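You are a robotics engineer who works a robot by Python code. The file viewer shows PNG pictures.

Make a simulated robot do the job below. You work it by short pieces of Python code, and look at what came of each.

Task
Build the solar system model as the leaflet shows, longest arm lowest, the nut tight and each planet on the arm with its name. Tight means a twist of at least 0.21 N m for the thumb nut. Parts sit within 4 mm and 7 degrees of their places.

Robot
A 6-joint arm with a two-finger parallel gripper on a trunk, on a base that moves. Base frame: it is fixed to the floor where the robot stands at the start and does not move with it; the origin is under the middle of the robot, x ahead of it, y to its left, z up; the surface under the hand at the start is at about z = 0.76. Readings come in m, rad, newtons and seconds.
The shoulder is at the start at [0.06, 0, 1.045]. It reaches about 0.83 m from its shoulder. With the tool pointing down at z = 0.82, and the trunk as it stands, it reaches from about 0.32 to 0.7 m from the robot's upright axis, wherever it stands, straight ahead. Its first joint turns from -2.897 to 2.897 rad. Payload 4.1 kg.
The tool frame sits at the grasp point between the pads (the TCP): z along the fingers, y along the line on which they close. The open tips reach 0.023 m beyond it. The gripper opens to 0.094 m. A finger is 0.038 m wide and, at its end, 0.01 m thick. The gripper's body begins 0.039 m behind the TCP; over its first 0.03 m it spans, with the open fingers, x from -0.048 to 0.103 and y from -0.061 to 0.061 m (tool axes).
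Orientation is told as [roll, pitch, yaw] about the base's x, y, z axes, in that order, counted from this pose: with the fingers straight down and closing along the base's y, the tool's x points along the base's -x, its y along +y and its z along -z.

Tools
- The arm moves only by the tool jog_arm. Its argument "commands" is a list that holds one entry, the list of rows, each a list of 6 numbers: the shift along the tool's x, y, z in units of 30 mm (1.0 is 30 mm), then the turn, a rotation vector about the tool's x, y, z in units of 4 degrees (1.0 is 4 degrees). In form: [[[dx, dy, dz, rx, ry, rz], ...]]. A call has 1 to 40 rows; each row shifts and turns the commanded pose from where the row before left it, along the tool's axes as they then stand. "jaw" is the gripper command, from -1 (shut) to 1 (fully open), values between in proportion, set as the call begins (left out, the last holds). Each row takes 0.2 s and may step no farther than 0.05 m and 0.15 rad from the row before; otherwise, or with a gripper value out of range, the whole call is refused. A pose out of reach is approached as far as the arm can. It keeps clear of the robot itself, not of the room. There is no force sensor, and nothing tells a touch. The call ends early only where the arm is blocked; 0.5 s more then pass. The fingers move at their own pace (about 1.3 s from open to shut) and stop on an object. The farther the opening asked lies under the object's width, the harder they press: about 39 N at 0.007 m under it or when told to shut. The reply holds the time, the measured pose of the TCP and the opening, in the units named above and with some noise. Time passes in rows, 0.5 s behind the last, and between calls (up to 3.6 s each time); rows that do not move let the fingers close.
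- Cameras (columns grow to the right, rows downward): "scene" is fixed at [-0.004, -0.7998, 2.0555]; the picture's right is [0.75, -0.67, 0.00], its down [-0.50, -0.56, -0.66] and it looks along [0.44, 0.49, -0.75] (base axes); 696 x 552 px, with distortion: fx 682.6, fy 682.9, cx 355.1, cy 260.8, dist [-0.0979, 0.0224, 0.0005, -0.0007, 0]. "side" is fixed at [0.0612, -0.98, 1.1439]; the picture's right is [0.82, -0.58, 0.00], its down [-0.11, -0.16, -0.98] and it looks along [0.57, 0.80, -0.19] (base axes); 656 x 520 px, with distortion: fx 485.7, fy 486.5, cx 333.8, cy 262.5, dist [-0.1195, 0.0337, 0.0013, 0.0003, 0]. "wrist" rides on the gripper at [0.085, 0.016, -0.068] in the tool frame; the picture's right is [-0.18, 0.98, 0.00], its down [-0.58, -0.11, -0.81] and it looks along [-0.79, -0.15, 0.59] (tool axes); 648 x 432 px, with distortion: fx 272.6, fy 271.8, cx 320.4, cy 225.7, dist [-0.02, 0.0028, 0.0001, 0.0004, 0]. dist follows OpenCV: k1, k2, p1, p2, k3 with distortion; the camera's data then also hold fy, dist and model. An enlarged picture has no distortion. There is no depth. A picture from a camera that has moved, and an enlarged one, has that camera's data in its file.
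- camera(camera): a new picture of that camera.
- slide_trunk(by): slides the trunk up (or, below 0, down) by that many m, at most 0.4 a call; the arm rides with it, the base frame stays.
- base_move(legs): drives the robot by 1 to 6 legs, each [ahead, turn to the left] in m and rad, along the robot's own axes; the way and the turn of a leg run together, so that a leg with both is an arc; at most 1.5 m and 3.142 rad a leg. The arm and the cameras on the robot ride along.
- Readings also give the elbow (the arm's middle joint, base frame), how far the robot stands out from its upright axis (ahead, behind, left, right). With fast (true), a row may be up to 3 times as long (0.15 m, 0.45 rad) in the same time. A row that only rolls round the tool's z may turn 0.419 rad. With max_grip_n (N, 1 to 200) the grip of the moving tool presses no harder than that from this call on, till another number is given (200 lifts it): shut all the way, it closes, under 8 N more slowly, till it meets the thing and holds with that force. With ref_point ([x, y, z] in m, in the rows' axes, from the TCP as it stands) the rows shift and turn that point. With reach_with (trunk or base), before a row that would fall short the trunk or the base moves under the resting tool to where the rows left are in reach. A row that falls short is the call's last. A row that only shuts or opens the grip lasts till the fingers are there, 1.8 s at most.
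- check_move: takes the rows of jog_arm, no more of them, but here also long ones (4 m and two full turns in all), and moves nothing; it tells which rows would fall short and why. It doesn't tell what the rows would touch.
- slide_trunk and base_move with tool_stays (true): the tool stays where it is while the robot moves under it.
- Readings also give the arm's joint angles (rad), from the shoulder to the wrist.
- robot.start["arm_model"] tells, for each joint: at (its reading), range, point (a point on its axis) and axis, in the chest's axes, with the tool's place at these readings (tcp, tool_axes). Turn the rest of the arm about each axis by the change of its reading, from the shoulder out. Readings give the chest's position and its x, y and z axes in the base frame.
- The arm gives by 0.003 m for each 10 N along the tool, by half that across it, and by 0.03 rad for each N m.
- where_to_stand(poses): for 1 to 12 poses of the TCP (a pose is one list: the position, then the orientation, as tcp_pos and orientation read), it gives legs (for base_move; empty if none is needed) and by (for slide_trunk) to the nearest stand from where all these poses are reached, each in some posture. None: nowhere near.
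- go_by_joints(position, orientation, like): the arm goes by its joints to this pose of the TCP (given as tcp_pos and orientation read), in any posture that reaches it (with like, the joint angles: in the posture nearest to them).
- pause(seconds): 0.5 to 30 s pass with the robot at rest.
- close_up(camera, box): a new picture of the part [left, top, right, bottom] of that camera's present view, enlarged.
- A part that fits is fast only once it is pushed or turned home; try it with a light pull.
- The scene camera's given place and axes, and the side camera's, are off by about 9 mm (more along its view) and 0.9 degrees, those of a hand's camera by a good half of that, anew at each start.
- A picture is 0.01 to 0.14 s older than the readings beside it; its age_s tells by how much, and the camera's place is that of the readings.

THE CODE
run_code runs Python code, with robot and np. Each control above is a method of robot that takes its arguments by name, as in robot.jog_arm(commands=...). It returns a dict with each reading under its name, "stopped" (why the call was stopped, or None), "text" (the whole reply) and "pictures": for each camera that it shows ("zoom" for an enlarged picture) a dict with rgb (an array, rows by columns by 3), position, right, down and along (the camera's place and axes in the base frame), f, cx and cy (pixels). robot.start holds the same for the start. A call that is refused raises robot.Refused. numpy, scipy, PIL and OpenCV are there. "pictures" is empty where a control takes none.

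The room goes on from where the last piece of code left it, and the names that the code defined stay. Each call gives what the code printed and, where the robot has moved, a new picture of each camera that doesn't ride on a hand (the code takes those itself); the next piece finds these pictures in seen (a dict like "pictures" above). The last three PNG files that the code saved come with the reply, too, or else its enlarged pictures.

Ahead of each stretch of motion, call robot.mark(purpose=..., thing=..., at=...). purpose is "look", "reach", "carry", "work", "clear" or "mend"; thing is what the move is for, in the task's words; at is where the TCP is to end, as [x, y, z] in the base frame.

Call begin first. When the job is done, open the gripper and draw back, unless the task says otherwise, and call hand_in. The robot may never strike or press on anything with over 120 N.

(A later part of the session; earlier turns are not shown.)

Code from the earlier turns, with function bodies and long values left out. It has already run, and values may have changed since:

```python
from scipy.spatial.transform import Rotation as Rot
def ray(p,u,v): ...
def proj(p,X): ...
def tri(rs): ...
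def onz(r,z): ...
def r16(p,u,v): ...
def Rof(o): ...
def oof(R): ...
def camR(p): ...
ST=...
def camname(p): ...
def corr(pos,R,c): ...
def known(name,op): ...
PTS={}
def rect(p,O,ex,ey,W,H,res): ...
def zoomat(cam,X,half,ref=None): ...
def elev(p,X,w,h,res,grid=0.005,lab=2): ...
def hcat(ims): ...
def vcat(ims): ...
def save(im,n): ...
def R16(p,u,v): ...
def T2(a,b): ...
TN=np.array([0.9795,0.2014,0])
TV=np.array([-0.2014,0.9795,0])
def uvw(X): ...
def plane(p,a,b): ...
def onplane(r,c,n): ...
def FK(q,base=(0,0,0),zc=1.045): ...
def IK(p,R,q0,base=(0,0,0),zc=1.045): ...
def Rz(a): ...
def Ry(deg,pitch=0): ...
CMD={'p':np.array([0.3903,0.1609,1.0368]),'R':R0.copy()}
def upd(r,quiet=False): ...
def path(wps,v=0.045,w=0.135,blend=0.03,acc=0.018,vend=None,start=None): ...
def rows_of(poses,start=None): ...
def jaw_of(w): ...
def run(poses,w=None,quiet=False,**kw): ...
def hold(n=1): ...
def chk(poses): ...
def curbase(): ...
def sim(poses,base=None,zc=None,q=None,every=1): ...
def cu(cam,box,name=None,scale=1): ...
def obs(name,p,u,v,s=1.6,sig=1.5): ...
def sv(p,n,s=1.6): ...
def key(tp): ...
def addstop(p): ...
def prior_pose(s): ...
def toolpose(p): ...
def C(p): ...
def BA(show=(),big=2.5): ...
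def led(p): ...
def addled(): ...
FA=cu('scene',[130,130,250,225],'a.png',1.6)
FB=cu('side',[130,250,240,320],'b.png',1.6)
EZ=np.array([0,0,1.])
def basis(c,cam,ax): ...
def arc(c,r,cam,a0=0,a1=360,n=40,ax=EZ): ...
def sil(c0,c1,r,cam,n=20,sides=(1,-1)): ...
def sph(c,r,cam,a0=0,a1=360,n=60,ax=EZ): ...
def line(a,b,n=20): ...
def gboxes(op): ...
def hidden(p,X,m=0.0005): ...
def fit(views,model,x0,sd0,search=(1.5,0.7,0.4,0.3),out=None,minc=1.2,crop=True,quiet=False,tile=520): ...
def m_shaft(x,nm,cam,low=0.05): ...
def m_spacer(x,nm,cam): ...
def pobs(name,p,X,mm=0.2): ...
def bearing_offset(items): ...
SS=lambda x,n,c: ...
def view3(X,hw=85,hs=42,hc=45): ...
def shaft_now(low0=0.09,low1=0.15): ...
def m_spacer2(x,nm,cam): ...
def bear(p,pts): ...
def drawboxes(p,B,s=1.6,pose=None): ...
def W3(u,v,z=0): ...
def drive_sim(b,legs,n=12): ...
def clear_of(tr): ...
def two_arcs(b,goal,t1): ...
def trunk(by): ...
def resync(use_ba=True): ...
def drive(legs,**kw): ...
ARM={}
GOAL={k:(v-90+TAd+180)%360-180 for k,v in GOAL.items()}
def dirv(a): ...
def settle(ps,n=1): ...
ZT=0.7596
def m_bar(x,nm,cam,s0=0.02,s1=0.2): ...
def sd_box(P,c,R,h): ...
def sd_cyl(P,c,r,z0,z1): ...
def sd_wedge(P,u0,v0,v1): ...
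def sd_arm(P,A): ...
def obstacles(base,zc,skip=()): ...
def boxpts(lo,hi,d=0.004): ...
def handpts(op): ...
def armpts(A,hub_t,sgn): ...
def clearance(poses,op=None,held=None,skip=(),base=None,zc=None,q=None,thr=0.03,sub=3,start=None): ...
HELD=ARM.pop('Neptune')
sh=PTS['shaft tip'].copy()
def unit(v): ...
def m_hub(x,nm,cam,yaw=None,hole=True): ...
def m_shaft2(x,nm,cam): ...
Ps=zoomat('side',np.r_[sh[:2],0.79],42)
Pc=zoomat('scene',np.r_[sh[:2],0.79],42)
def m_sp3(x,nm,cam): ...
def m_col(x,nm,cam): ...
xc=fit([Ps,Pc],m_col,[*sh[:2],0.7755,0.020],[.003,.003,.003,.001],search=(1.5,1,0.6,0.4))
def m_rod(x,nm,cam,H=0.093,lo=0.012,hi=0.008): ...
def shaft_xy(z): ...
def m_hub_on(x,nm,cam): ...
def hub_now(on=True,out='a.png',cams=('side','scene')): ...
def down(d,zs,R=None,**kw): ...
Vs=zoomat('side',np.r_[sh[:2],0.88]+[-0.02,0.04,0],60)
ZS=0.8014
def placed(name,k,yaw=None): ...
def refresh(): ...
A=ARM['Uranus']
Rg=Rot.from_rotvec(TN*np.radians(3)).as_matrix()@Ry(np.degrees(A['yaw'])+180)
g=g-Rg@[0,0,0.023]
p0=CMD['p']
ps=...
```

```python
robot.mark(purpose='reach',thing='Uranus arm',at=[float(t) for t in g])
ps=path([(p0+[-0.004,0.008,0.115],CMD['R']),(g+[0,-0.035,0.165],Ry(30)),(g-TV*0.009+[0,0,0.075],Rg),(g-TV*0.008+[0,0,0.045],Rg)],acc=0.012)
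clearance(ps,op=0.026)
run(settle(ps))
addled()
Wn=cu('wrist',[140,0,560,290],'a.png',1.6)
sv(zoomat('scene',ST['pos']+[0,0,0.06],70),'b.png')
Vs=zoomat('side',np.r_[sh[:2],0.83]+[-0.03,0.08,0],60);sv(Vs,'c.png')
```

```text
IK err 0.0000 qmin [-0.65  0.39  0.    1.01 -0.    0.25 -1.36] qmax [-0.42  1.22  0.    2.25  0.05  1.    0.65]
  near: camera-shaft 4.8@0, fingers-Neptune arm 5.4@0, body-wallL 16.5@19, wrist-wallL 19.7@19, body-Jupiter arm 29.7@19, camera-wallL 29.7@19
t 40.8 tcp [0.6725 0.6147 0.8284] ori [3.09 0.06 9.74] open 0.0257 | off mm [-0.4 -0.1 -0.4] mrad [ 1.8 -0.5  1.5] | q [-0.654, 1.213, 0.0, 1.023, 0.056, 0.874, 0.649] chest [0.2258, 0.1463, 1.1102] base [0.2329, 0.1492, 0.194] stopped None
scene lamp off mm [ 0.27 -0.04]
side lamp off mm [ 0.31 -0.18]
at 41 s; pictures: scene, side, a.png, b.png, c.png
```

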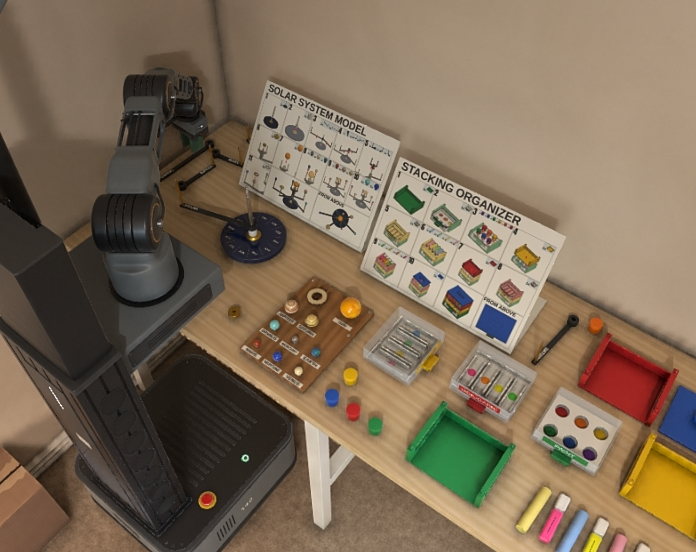

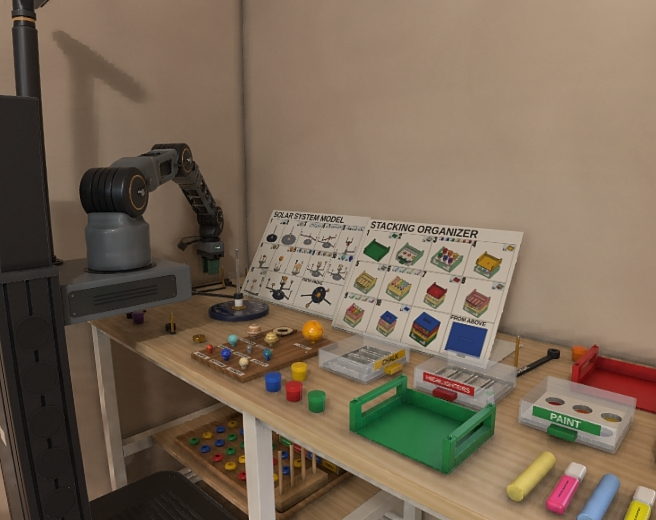

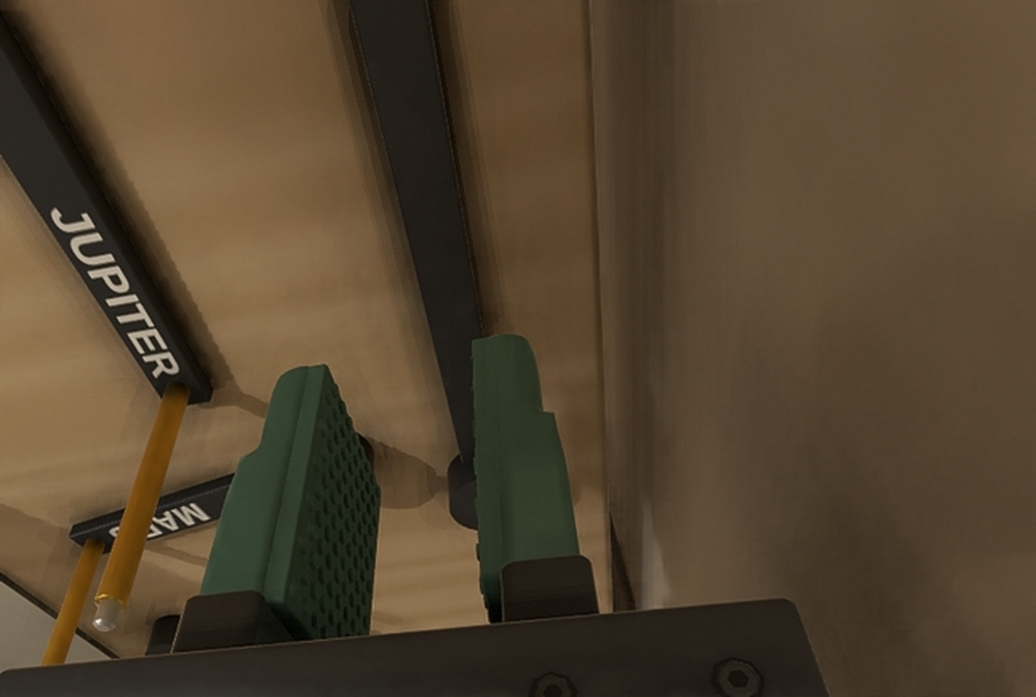

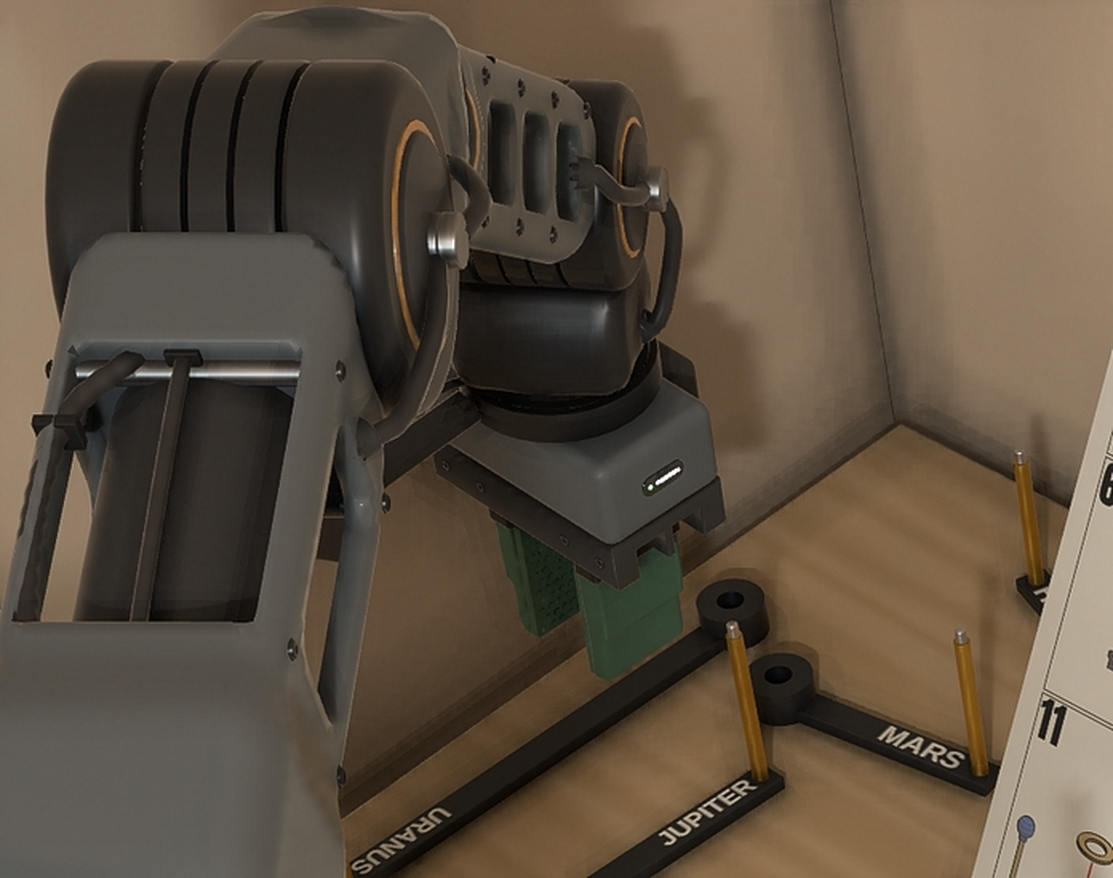

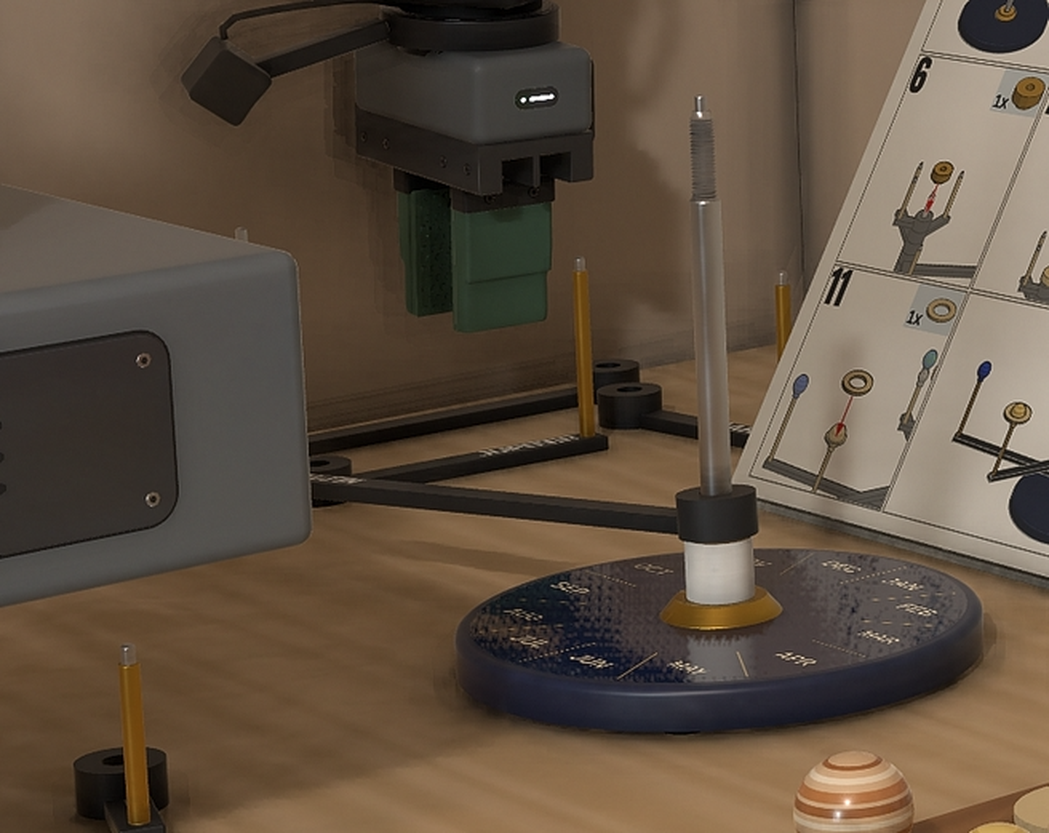

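```python
obs('jup tip',Wn,105,627,sig=5)
x=fit([Wn],lambda x,n,c:m_bar(x,n,c,0.02,0.13),[*A['hub'][:2],ZT,A['yaw'],0.00662,0.005],[.0005,.002,.0001,.01,.0003,.0001],search=(2,1,0.6,0.3),out='a.png',minc=0.8)
a,R=toolpose(Wn);gg=x[:3]+0.065*dirv(x[3]);gg[2]=ZT+0.0013;gg=gg-Rg@[0,0,0.023];print(gg,g,np.degrees(x[3]-A['yaw']))
ST_off=a-CMD['p'];print('hand - cmd',ST_off*1000)
gc=gg-ST_off*[1,1,0]
ps=path([(gc+[0,0,0.02],Rg),(gc,Rg)],v=0.018,acc=0.007,blend=0.008);clearance(ps)
run(ps)
addled()
Wn2=cu('wrist',[180,0,460,260],'b.png',1.6)
X=ST['pos']+ST['R']@[0,0,0.02];save(elev(zoomat('side',X,40),X,0.1,0.06,0.0001),'c.png')
```

```text
fit [  735.11   637.42   759.6  -2954.03     7.29     5.  ] sd [0.5  0.19 0.1  1.78 0.05 0.1 ] | wrist 67/76 med 0.26mm
[0.6715 0.6241 0.7839] [0.6713 0.6227 0.7838] 1.0968976416200416
hand - cmd [-0.3323  0.2237 -0.2353]
IK err 0.0000 qmin [-0.66  1.24  0.    0.88  0.05  0.87  0.65] qmax [-0.66  1.36  0.    1.    0.05  0.88  0.66]
  near: fingers-table 0.1@4, fingers-Uranus arm 4.7@4, body-wallL 7.4@3, wrist-wallL 10.8@4, camera-Uranus arm 14.7@4, body-Jupiter arm 19.5@2, fingers-Mars arm 20.6@4, camera-wallL 20.6@3, fingers-wallL 28.1@4
t 42.1 tcp [0.6718 0.6233 0.7843] ori [3.15 0.17 9.74] open 0.0257 | off mm [-0.  -0.6  0.4] mrad [2.4 1.6 1.5] | q [-0.665, 1.351, 0.0, 0.89, 0.056, 0.869, 0.66] chest [0.2257, 0.1463, 1.1102] base [0.2329, 0.1492, 0.194] stopped None
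scene lamp off mm [-0.91 -0.96]
side lamp off mm [-0.55 -0.83]
at 42 s; pictures: scene, side, a.png, b.png, c.png
```

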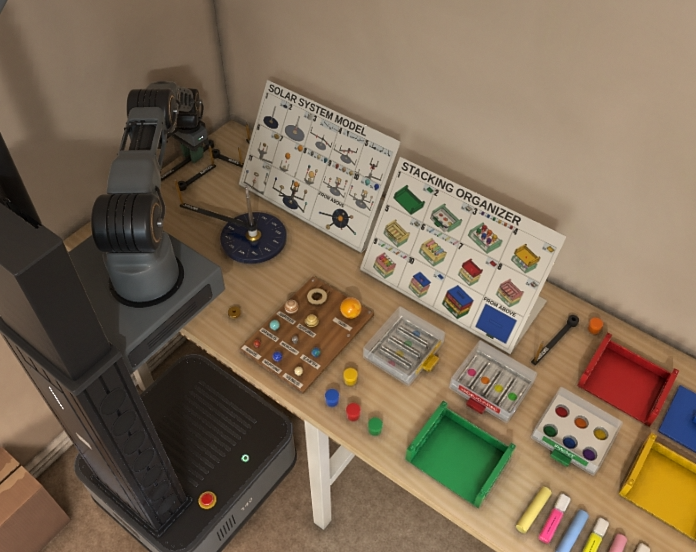

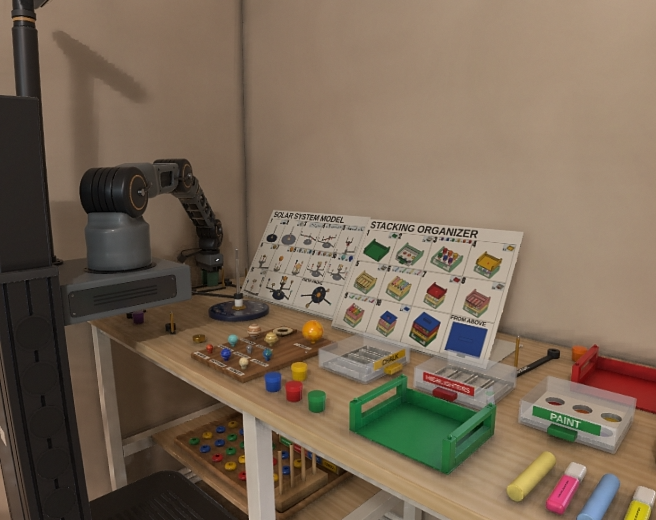

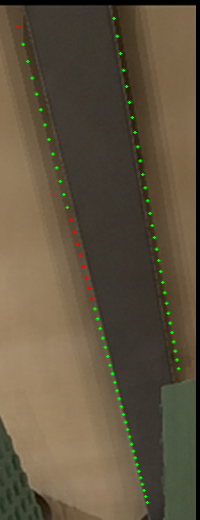

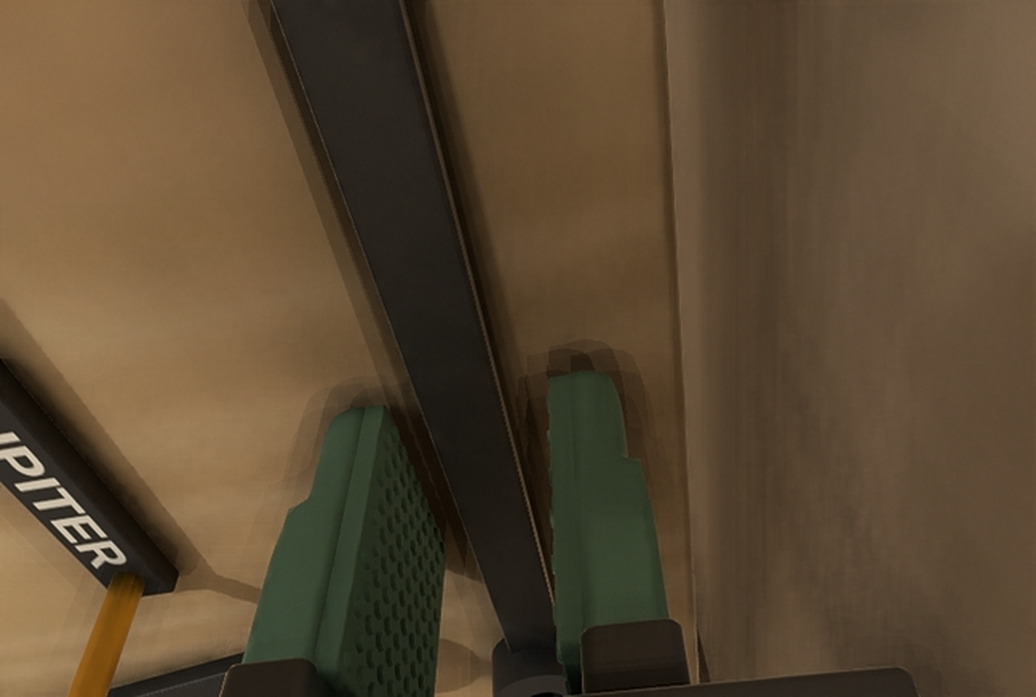

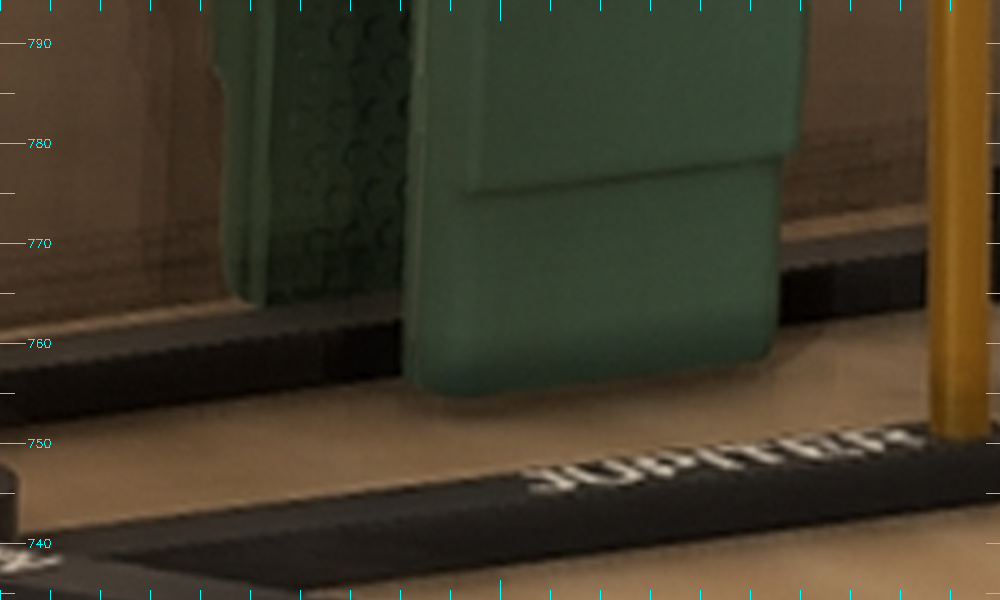

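```python
robot.mark(purpose='carry',thing='Uranus arm',at=[0.604,0.182,0.839])
run([(CMD['p']-EZ*0.0008,CMD['R'])]*2,w=0)
addled()
Wn2=cu('wrist',[180,0,460,260],'b.png',1.6)
X=A['hub'];V=[zoomat(c,X,42) for c in('side','scene')]
def m_hubU(x,nm,cam):
    c=np.array(x[:3]);ax=unit(np.array([x[5],x[6],1]));b=c-ax*0.014
    if nm=='side': return arc(c,x[3],cam,110,230,24,ax=ax)+sil(b+ax*.008,c-ax*.001,x[3],cam,8,sides=(1,))
    return arc(c,x[3],cam,85,275,36,ax=ax)+arc(c,x[4],cam,ax=ax,n=24)+arc(b,x[3],cam,20,85,16,ax=ax)
xu=fit(V,m_hubU,[*X,0.01286,0.0052,0.01,-0.05],[.002,.002,.002,.0001,.0001,.01,.01],search=(2,1,0.6,0.4),out='a.png')
BA(show=['T:led','jup tip'])
a,R=toolpose(V[0]);print('hub top in tool',R.T@(xu[:3]-a))
```

```text
t 43.3 tcp [0.6708 0.6239 0.7841] ori [3.15 0.17 9.74] open 0.0118 | off mm [-1.  0.  1.] mrad [2.4 1.6 1.5] | q [-0.665, 1.353, 0.0, 0.888, 0.056, 0.869, 0.661] chest [0.2257, 0.1463, 1.1102] base [0.2329, 0.1492, 0.194] stopped None
scene lamp off mm [ 0.27 -0.66]
side lamp off mm [ 0.62 -0.42]
 fit [734.99 635.67 773.64  12.87   5.19   1.3    4.51] sd [ 0.13  0.19  0.19  0.08  0.08 11.54 10.68] | side 28/32 med 0.05mm; scene 43/43 med 0.02mm
scene [-1.4  5.8 -0.7] [-0.14  0.75 -0.43] sd [1.1 1.1 1.6] [0.04 0.04 0.05]
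side [ 5.6 -2.4  7.9] [ 0.774 -0.037  0.161] sd [1.  0.9 1.3] [0.03 0.04 0.05]
wrist [ 5.6  2.4 -6.4] [ 0.402 -0.34   0.042] sd [0.2 0.3 0.3] [0.06 0.05 0.05]
last stop [ 0.39  0.02  0.12 -0.05  0.15  0.12]
T:led [ 0.0064 -0.0486 -0.0746] [0.2 0.3 0.3]
jup tip [0.6913 0.5518 0.8369] [0.7 0.7 0.7]
cost 68.8 253
hub top in tool [-0.0649  0.0002  0.0104]
at 43 s; pictures: scene, side, b.png, a.png
```

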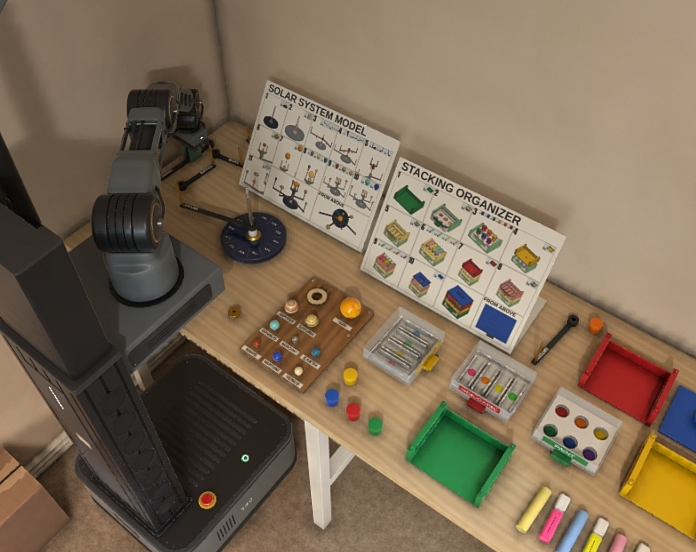

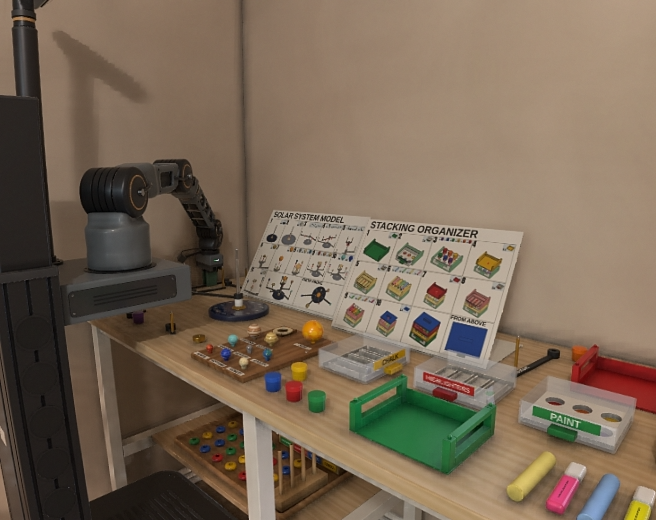

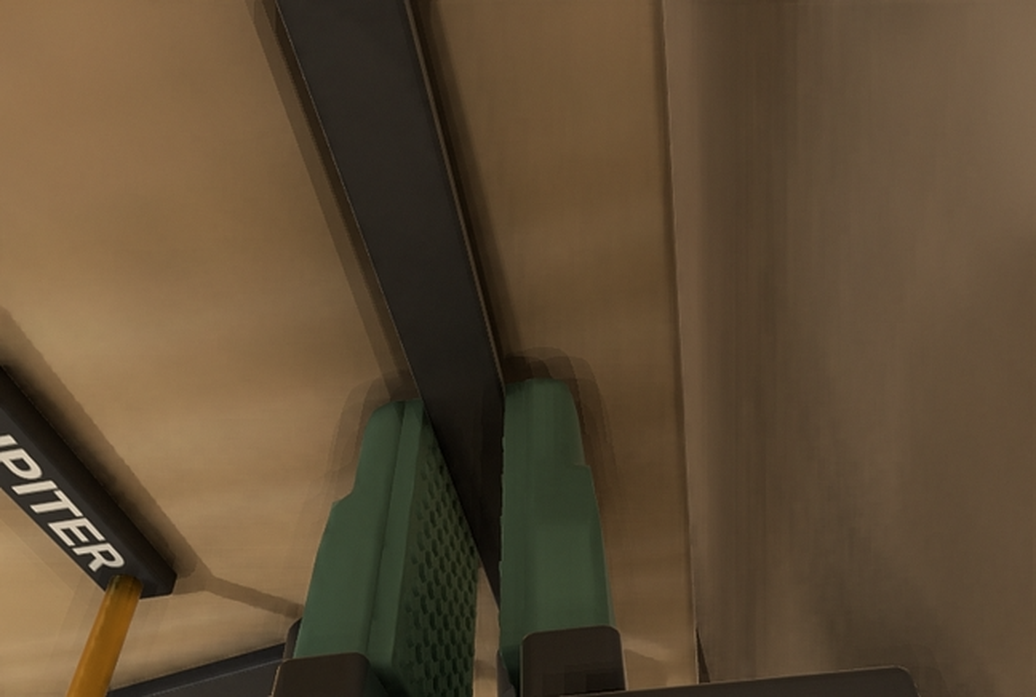

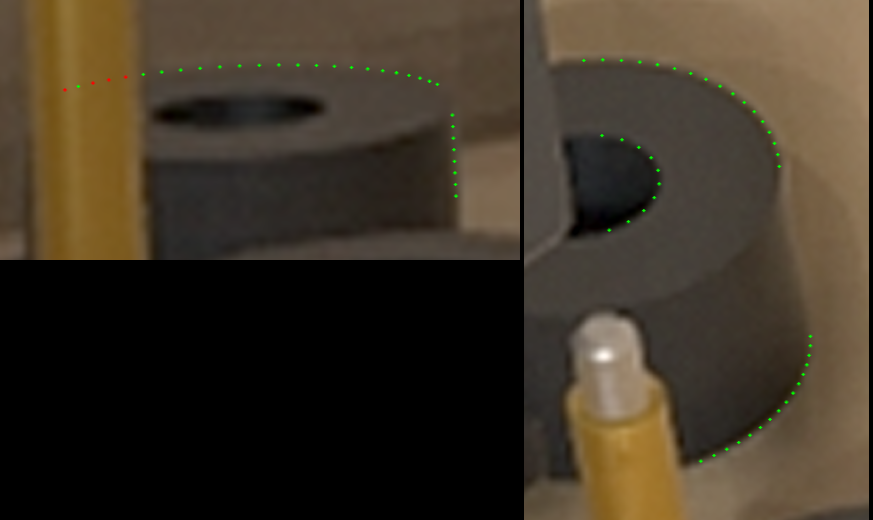

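```python
HELD=ARM.pop('Uranus');hub_t=np.array([-0.0649,0,0.0244]);HP=armpts(HELD,hub_t,1)
Rp=Ry(GOAL['Uranus']+180);ph=np.r_[shaft_xy(0.93),0.956]-Rp@hub_t
p0=CMD['p']
ps=path([(p0-TV*0.004+[0,0,0.05],Rg),(p0-TV*0.05+[0,0,0.15],Ry(15)),(p0+(ph-p0)*[0.55,0.55,0]+[0,0,0.215],Ry(50)),(ph+[0,0,0.018],Rp),(ph,Rp)],acc=0.012,blend=0.02)
chk(ps);q=clearance(ps,held=HP);print(ph)
clearance(path([(ph-[0,0,0.14],Rp)],start=(ph,Rp)),held=HP,start=(ph,Rp),q=q);
```

```text
16 rows: every row is in reach
IK err 0.0000 qmin [-0.66  0.15  0.    0.91 -0.    0.62 -1.39] qmax [0.13 1.33 0.   2.33 0.05 0.97 0.66]
  near: held-table 2.3@0, fingers-table 3.6@0, body-wallL 7.8@0, wrist-wallL 11.7@0, held-shaft 14.3@15, body-Jupiter arm 19.0@1, camera-wallL 20.9@0, held-Mars arm 24.0@1, fingers-Mars arm 25.8@0, fingers-shaft 28.6@12
[0.6038 0.1821 0.9804]
IK err 0.0000 qmin [ 0.13  0.24  0.    2.3  -0.    0.21 -1.39] qmax [ 0.13  0.64  0.    2.34 -0.    0.57 -1.39]
  near: held-Neptune arm 0.6@4, held-shaft 7.9@4, body-shaft 12.1@2
at 43 s; pictures: scene, side
```

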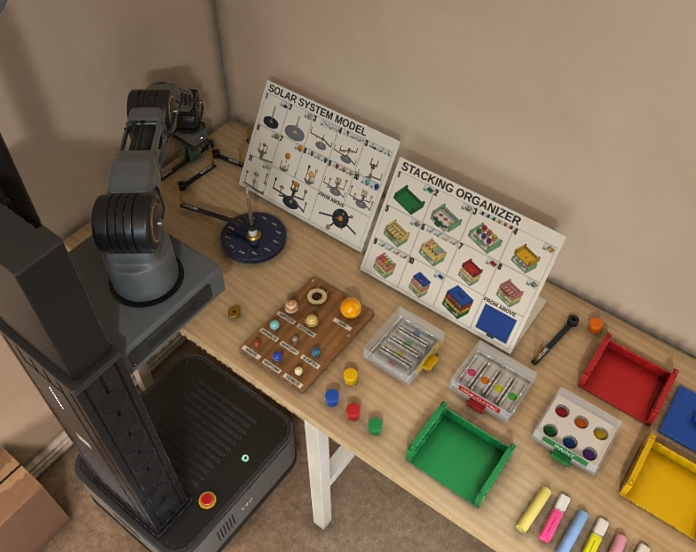

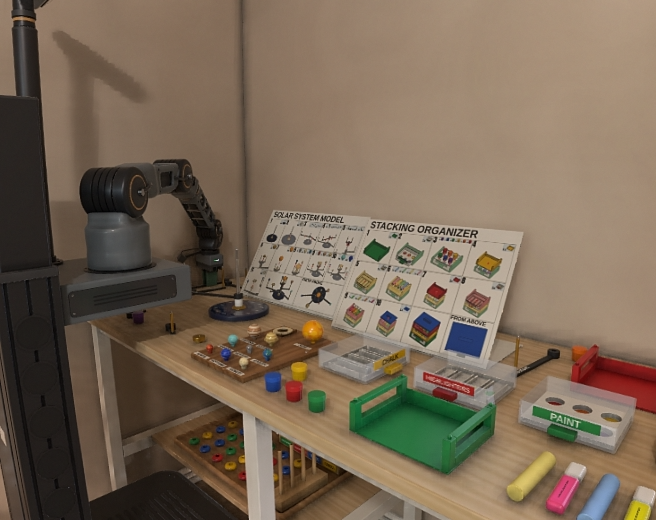

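```python
def hover_path(wps,ph,Rp,up=0.016,**kw):
    "ends with a short, slow, straight descent so that the joints' play is taken up as in the insertion"
    ps=path(wps+[(ph+EZ*up,Rp)],acc=0.012,blend=0.02,vend=0.010,**kw)
    return ps+[(ph+EZ*up*f,Rp) for f in(0.5,0.15,0)]
ps=hover_path([(p0-TV*0.004+[0,0,0.05],Rg),(p0-TV*0.05+[0,0,0.15],Ry(15)),(p0+(ph-p0)*[0.55,0.55,0]+[0,0,0.215],Ry(50))],ph,Rp)
run(ps)
def rod_now(sgn,out='b.png',lo=0.012):
    foot=ST['pos']+ST['R']@(hub_t+[sgn*HELD['L'],0,0]);V=[zoomat(c,foot+EZ*0.045,42) for c in('side','scene')]
    x=fit(V,lambda x,n,c:m_rod(x,n,c,H=HELD['H'],lo=lo),[*foot,0,0],[.003,.003,.003,.05,.05],search=(4,2,1,0.6,0.4),out=out,tile=400);return x
xr=rod_now(1)
Vs=zoomat('side',sh,42);Vc=zoomat('scene',sh,42);Vw=cu('wrist',[180,0,460,260])
save(hcat([Vs['rgb'],Vc['rgb']]),'a.png');sv(Vw,'c.png',1.2)
```

```text
t 47.6 tcp [0.6027 0.1831 0.9795] ori [-0.4   0.   83.94] open 0.0118 | off mm [-1.1  1.  -0.9] mrad [-0.7 -7.   2.1] | q [0.12, 0.18, 0.0, 2.34, -0.002, 0.616, -1.382] chest [0.2256, 0.1461, 1.1102] base [0.2329, 0.1492, 0.194] stopped None
 fit [585.9   51.57 951.54 118.98 283.28] sd [ 0.54  0.93  0.34  7.63 13.21] | side 50/92 med 0.16mm; scene 73/92 med 0.10mm
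at 48 s; pictures: scene, side, b.png, a.png, c.png
```

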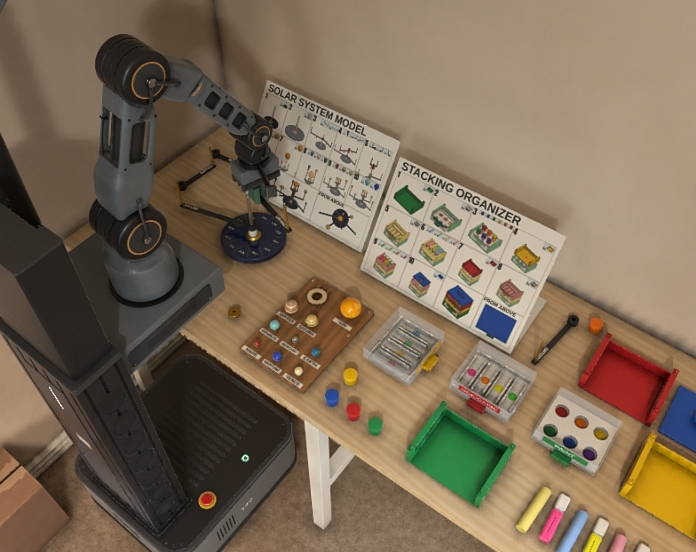

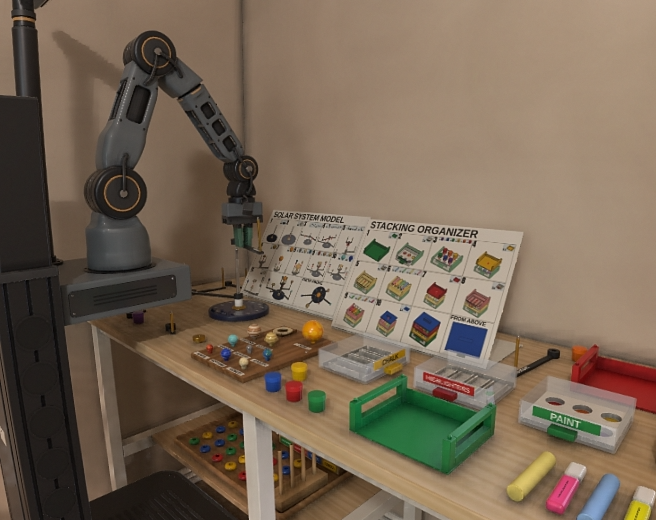

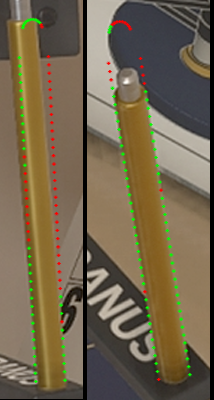

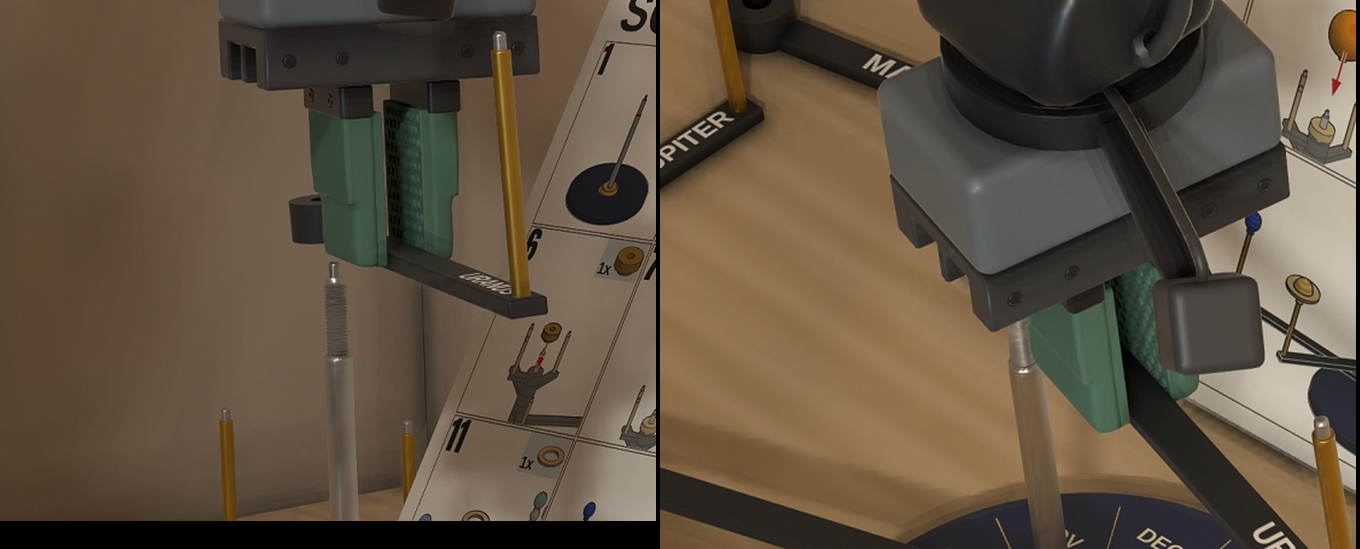

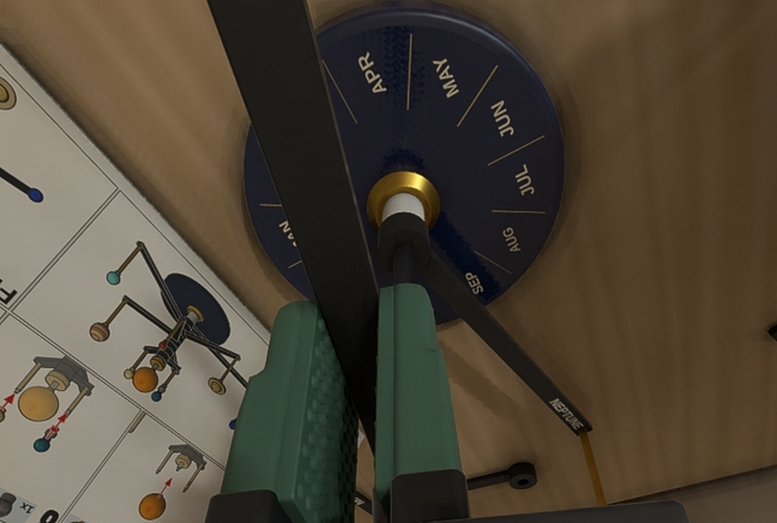

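```python
BT=0.0055
def armR(x): return Rot.from_rotvec([x[4],x[5],0]).as_matrix()@Rz(x[3])
def m_arm(x,nm,cam,on=False,bar=True,rod=True,hub=True):
    "x: hub bottom centre, yaw, turn about x, turn about y, L, H"
    b=np.array(x[:3]);R=armR(x);e,f,ax=R.T;L,H=x[6],x[7];cur=[]
    if hub:
        cur+=(m_hub_on if on else m_hub)([*(b+ax*0.014),0.01287,0.0052,ax[0]/ax[2],ax[1]/ax[2]],nm,cam)
    if bar:
        s=np.sign((cam-b)@f)
        cur+=line(b+e*0.02-f*s*0.0068+ax*BT,b+e*(L-0.015)-f*s*0.0068+ax*BT,25)+line(b+e*0.02+f*s*0.0068+ax*0.0002,b+e*(L-0.003)+f*s*0.0068+ax*0.0002,25)
    if rod:
        c=b+e*L;cur+=sil(c+ax*0.016,c+ax*(H-0.008),0.00295,cam,25)+sph(c+ax*(H-0.002),0.002,cam,-80,80,12,ax=ax)
    return cur
def arm_views(b,yaw,L,H,cams=('side','scene')):
    foot=b+dirv(yaw)*L;V=[]
    for c in cams:
        V.append(zoomat(c,b+EZ*0.007,42))
        if L>0.06 : V.append(zoomat(c,foot+EZ*H/2,42))
    return V
for i,(u,v) in enumerate([(517,49),(467,51),(342,58),(289,61)]): obs('T:s%d'%(i+1),Vs,u,v,s=1,sig=1)
for i,(u,v) in enumerate([(1264,185),(1209,211),(1072,273),(1014,299)]): obs('T:s%d'%(i+1),Vc,u-660,v,s=1,sig=1)
xc_w=fit([Vw],lambda x,n,c:arc(np.array(x[:3]),0.0197,c,-100,100,50),[0.6105,0.24625,0.7756],[.003,.003,.0001],search=(3,1.5,0.8,0.4));pobs('collar',Vw,xc_w,0.3)
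for p in(Ps,Pc): pobs('collar',p,fit([p],m_col,[*xc],[.001,.001,.001,.00005],search=(1,0.6,0.4),quiet=True)[:3],0.15)
BA(show=['collar','shaft tip'])
a,R=toolpose(Vs);b0=a+R@hub_t;print('hub by tool pose',b0,'hand-cmd',(a-CMD['p'])*1000,Rot.from_matrix(R@CMD['R'].T).as_rotvec()*1000)
tip=tri([ray(C(Vs),499,32),ray(C(Vc),1322-660,417)]);print(tip)
yaw=np.radians(GOAL['Uranus']);foot=b0+dirv(yaw)*HELD['L'];ln=(tip[0]-foot)/HELD['H'];print('lean',ln)
V=arm_views(b0,yaw,HELD['L'],HELD['H'])
xa=fit(V,m_arm,[*b0,yaw,-ln[1]*0,ln[0],HELD['L'],HELD['H']],[.002,.002,.002,.01,.02,.05,.002,.001],search=(2,1.5,1,0.6,0.4),out='a.png',tile=420)
```

```text
fit [610.81 246.69 775.6 ] sd [0.07 0.09 0.1 ] | wrist 50/50 med 0.04mm
scene [-1.2  5.5 -0.6] [-0.147  0.739 -0.438] sd [1.  1.  1.6] [0.04 0.04 0.04]
side [ 5.9 -2.2  8.2] [ 0.775 -0.053  0.169] sd [0.9 0.8 1.2] [0.03 0.04 0.04]
wrist [ 5.6  2.5 -6.4] [ 0.416 -0.323  0.035] sd [0.2 0.3 0.3] [0.05 0.05 0.05]
last stop [-0.27 -0.42  0.43 -0.12 -0.01 -0.1 ]
collar [0.6106 0.2465 0.7753] [0.3 0.4 0.4]
shaft tip [0.6108 0.2468 0.9464] [0.3 0.3 0.4]
cost 72.5 264
hub by tool pose [0.6097 0.2481 0.9555] hand-cmd [-1.1421  1.5162 -0.5407] [-0.2425 -6.386   1.22  ]
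(array([0.5851, 0.0583, 1.0431]), [np.float64(0.00028828967916550384), np.float64(0.0002882896791656643)])
lean [-0.0452  0.01    0.992 ]
 fit [  612.13   253.59   954.52 -1687.6    -11.42   -49.74   197.63    88.08] sd [0.32 0.79 0.13 1.5  0.82 1.27 0.92 0.09] | side 122/123 med 0.08mm; side 122/123 med 0.11mm; scene 36/41 med 0.07mm; scene 75/88 med 0.16mm
at 48 s; pictures: a.png
```

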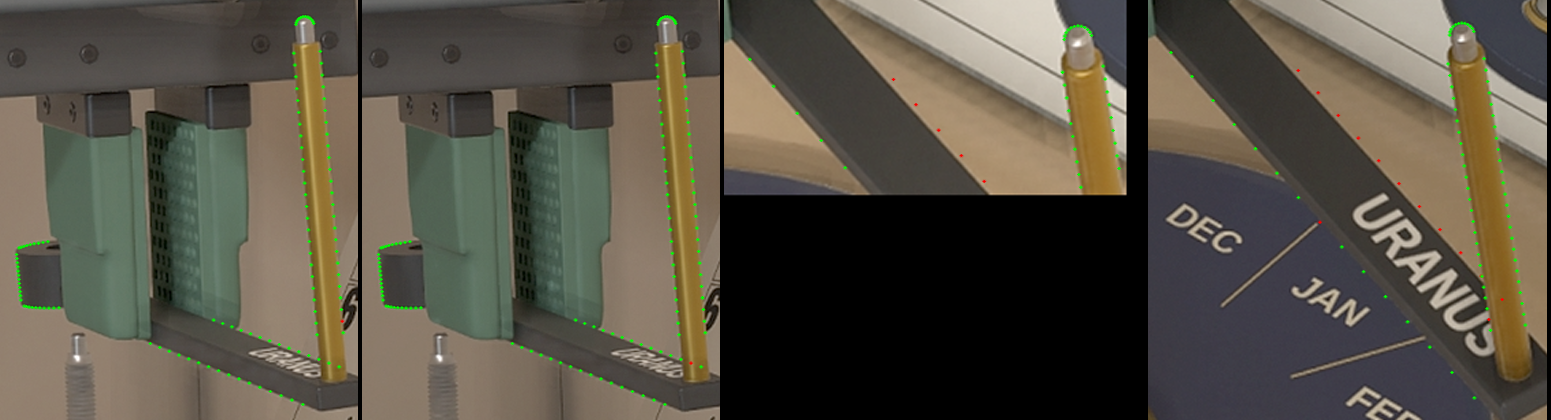

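```python
V2=[V[0],V[3],V[2]]
xa=fit(V2,lambda x,n,c:m_arm(x,n,c,bar=False),[*b0,yaw,0,-0.047,HELD['L'],HELD['H']],[.002,.002,.002,.01,.02,.02,.0003,.001],search=(2,1.5,1,0.6,0.4),tile=420)
xb=fit(V2,m_arm,xa,[.002,.002,.002,.01,.02,.02,.0003,.001],search=(1.5,1,0.6,0.4),out='a.png',tile=520)
# length from the earlier pictures of the arm on the table
U=PTS['ura hub']-EZ*0.014
xl=fit([FA,FB],lambda x,n,c:m_arm(x,n,c,rod=True),[*U,np.radians(-170.35),0,0,0.1918,0.088],[.002,.002,.002,.01,.0005,.0005,.002,.001],search=(1.5,1,0.6,0.4),out='b.png',tile=700)
```

```text
fit [  609.79   248.25   955.32 -1679.07    -6.3    -50.16   191.77    88.29] sd [0.2  0.42 0.08 0.73 3.44 2.23 0.3  0.74] | side 92/93 med 0.05mm; scene 60/62 med 0.14mm; scene 31/31 med 0.06mm
 fit [  609.52   247.78   955.33 -1680.03    -6.96   -45.76   191.59    88.17] sd [0.21 0.46 0.09 0.95 0.86 1.32 0.5  0.19] | side 125/125 med 0.12mm; scene 72/88 med 0.12mm; scene 36/41 med 0.08mm
 fit [  735.34   634.88   758.97 -2976.01     0.03     2.48   191.81    88.04] sd [0.08 0.14 0.09 1.48 0.5  1.08 0.23 0.17] | scene 204/224 med 0.15mm; side 175/184 med 0.22mm
at 48 s; pictures: a.png, b.png
```

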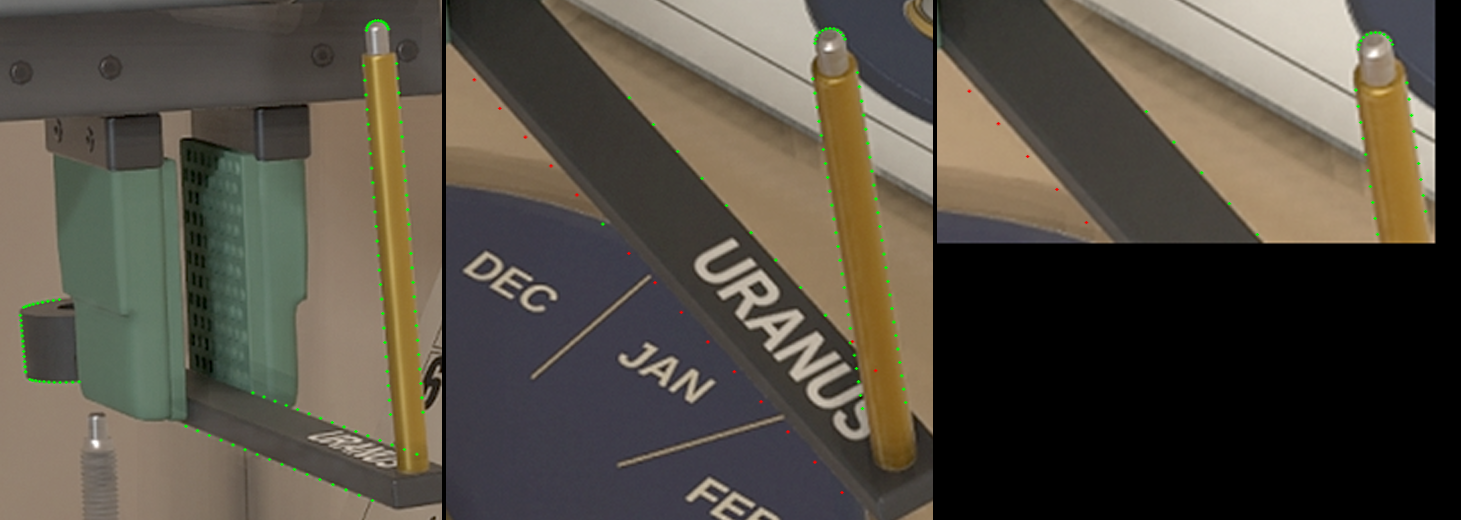

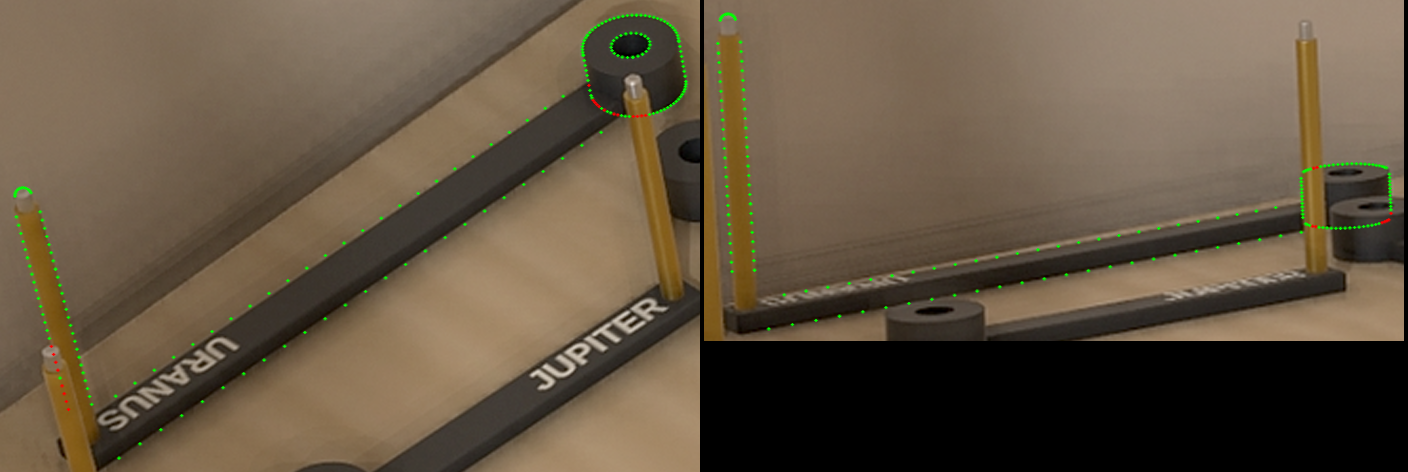

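```python
def m_barp(x,nm,cam):
    b=np.array(xl[:3]);b[2]=ZT;e=dirv(xl[3]);f=np.cross(EZ,e);s=np.sign((cam-b)@f);b=b+f*x[3]
    return line(b+e*0.03-f*s*x[0]+EZ*x[1],b+e*0.14-f*s*x[0]+EZ*x[1],25)+line(b+e*0.03+f*s*x[0]+EZ*x[2],b+e*0.14+f*s*x[0]+EZ*x[2],25)
fit([FA,FB],m_barp,[0.006,0.005,0,0],[.001,.001,.001,.0002],search=(1.5,1,0.6,0.4))
def m_arm(x,nm,cam,on=False,bar=False,rod=True,hub=True):
    b=np.array(x[:3]);R=armR(x);e,f,ax=R.T;L,H=x[6],x[7];cur=[]
    if hub: cur+=(m_hub_on if on else m_hub)([*(b+ax*0.014),0.01287,0.0052,ax[0]/ax[2],ax[1]/ax[2]],nm,cam)
    if rod:
        c=b+e*L;cur+=sil(c+ax*0.016,c+ax*(H-0.008),0.00295,cam,25)+sph(c+ax*(H-0.002),0.002,cam,-80,80,12,ax=ax)
    return cur
def level_down(d,rv,zs,fs):
    "shift the hub by d, turn about it by rv (fractions fs), sink by zs"
    h=CMD['p']+CMD['R']@hub_t;ps=[]
    for z,f in zip(zs,fs):
        R=Rot.from_rotvec(np.array(rv)*f).as_matrix()@CMD['R'];ps.append((h+np.r_[np.array(d)*f,-z]-R@hub_t,R))
    return run(ps)
def arm_now(on=True,out='a.png',sgn=1,yaw=None,cams=('side','scene'),extra=(),lean=(0,0),sl=0.02):
    b=ST['pos']+ST['R']@hub_t;e=ST['R'][:,0]*sgn;yaw=np.arctan2(e[1],e[0])
    V=arm_views(b,yaw,HELD['L'],HELD['H'],cams)+list(extra)
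    x=fit(V,lambda x,n,c:m_arm(x,n,c,on=on),[*b,yaw,*lean,HELD['L'],HELD['H']],[.002,.002,.002,.01,sl,sl,.0003,.0003],search=(2,1.5,1,0.6,0.4),out=out,tile=380)
    d=shaft_xy(x[2])-x[:2];print('hub bottom z %.1f'%(x[2]*1000),'to axis mm',np.round(d*1000,2),'turn mrad',np.round(x[4:6]*1000,1),'yaw',round(np.degrees(x[3]),1),'hub-cmd',np.round((x[:3]-CMD['p']-CMD['R']@hub_t)*1000,2))
    return x,d
HELD['H']=0.0882
level_down([0.0010,-0.0016],[0.005,0.049,0],[0.0005,0.002,0.006,0.012,0.021,0.030,0.036,0.037],[0.35,0.8,1,1,1,1,1,1])
x,d=arm_now()
```

```text
fit [ 5.98  5.19 -0.37  0.15] sd [0.11 0.11 0.11 0.11] | scene 50/50 med 0.04mm; side 50/50 med 0.04mm
t 49.6 tcp [0.6049 0.1811 0.9427] ori [ 2.69 -0.11 84.  ] open 0.0118 | off mm [-1.1  0.7 -0.7] mrad [ 2.1 -2.5  3.1] | q [0.136, 0.316, 0.0, 2.313, 0.017, 0.559, -1.415] chest [0.2257, 0.1462, 1.1102] base [0.2329, 0.1492, 0.194] stopped None
 fit [  610.89   245.93   917.66 -1678.41     0.33     0.98   191.77    88.22] sd [0.14 0.31 0.06 0.61 1.35 1.28 0.3  0.28] | side 97/97 med 0.04mm; side 97/97 med 0.06mm; scene 17/17 med 0.20mm; scene 62/62 med 0.13mm
hub bottom z 917.7 to axis mm [-0.15  0.65] turn mrad [0.3 1. ] yaw -96.2 hub-cmd [-0.88  0.92 -1.34]
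at 50 s; pictures: scene, side, a.png
```

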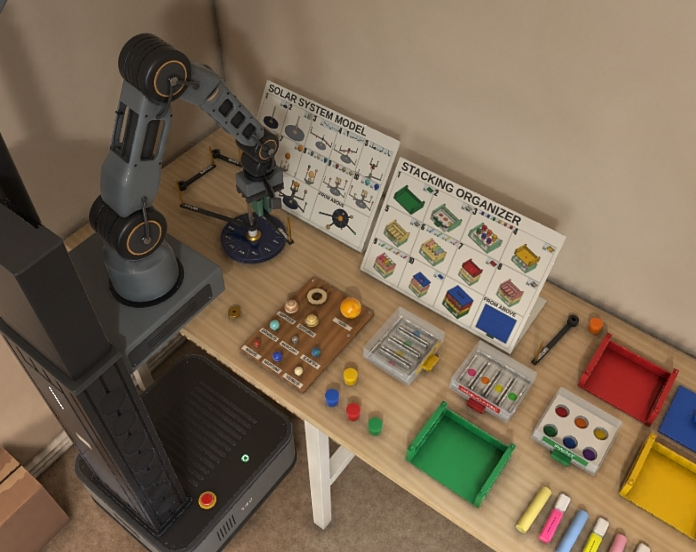

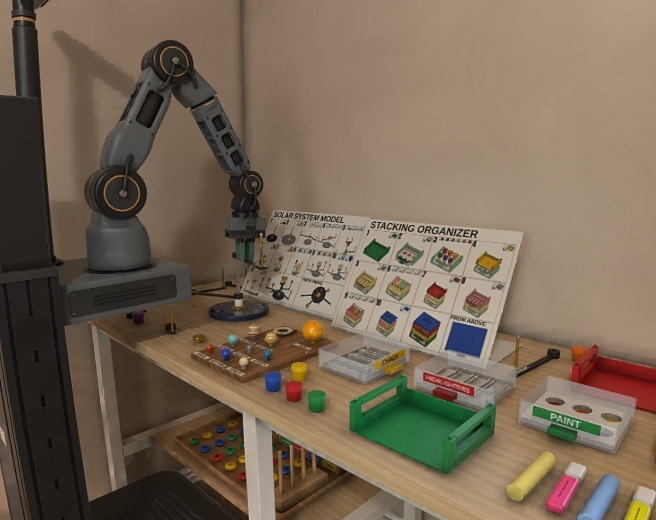

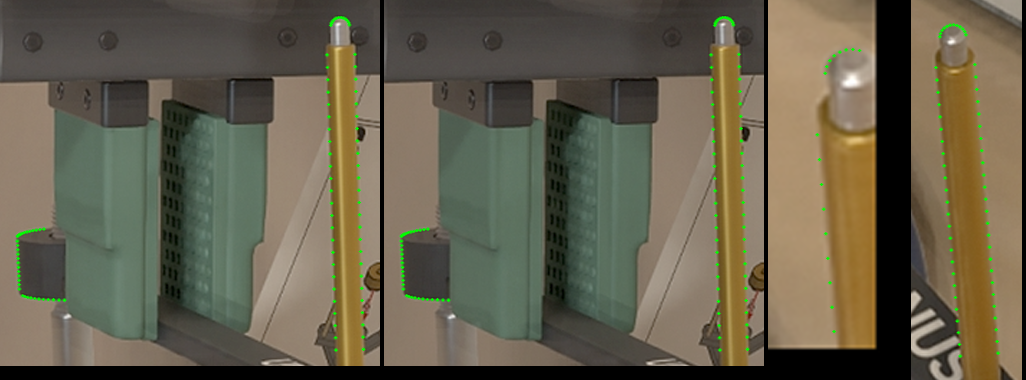

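```python
down(np.array([-0.0001,0.0005]),[0.001,0.003,0.006,0.010,0.017,0.026,0.036,0.044,0.048])
x,d=arm_now()
```

```text
t 51.6 tcp [0.6049 0.1824 0.8956] ori [ 2.86 -0.11 84.05] open 0.0118 | off mm [-1.   1.5  0.2] mrad [2.4 0.5 4.1] | q [0.133, 0.464, 0.0, 2.304, 0.023, 0.422, -1.421] chest [0.2256, 0.1459, 1.1102] base [0.2329, 0.1492, 0.194] stopped None
 fit [  610.93   247.01   870.27 -1674.99     0.64     3.95   191.77    88.16] sd [0.14 0.31 0.07 0.62 1.37 1.28 0.29 0.29] | side 97/97 med 0.06mm; side 97/97 med 0.10mm; scene 19/20 med 0.04mm; scene 60/62 med 0.10mm
hub bottom z 870.3 to axis mm [-0.27 -0.55] turn mrad [0.6 3.9] yaw -96.0 hub-cmd [-0.74  1.5  -0.73]
at 52 s; pictures: scene, side, a.png
```

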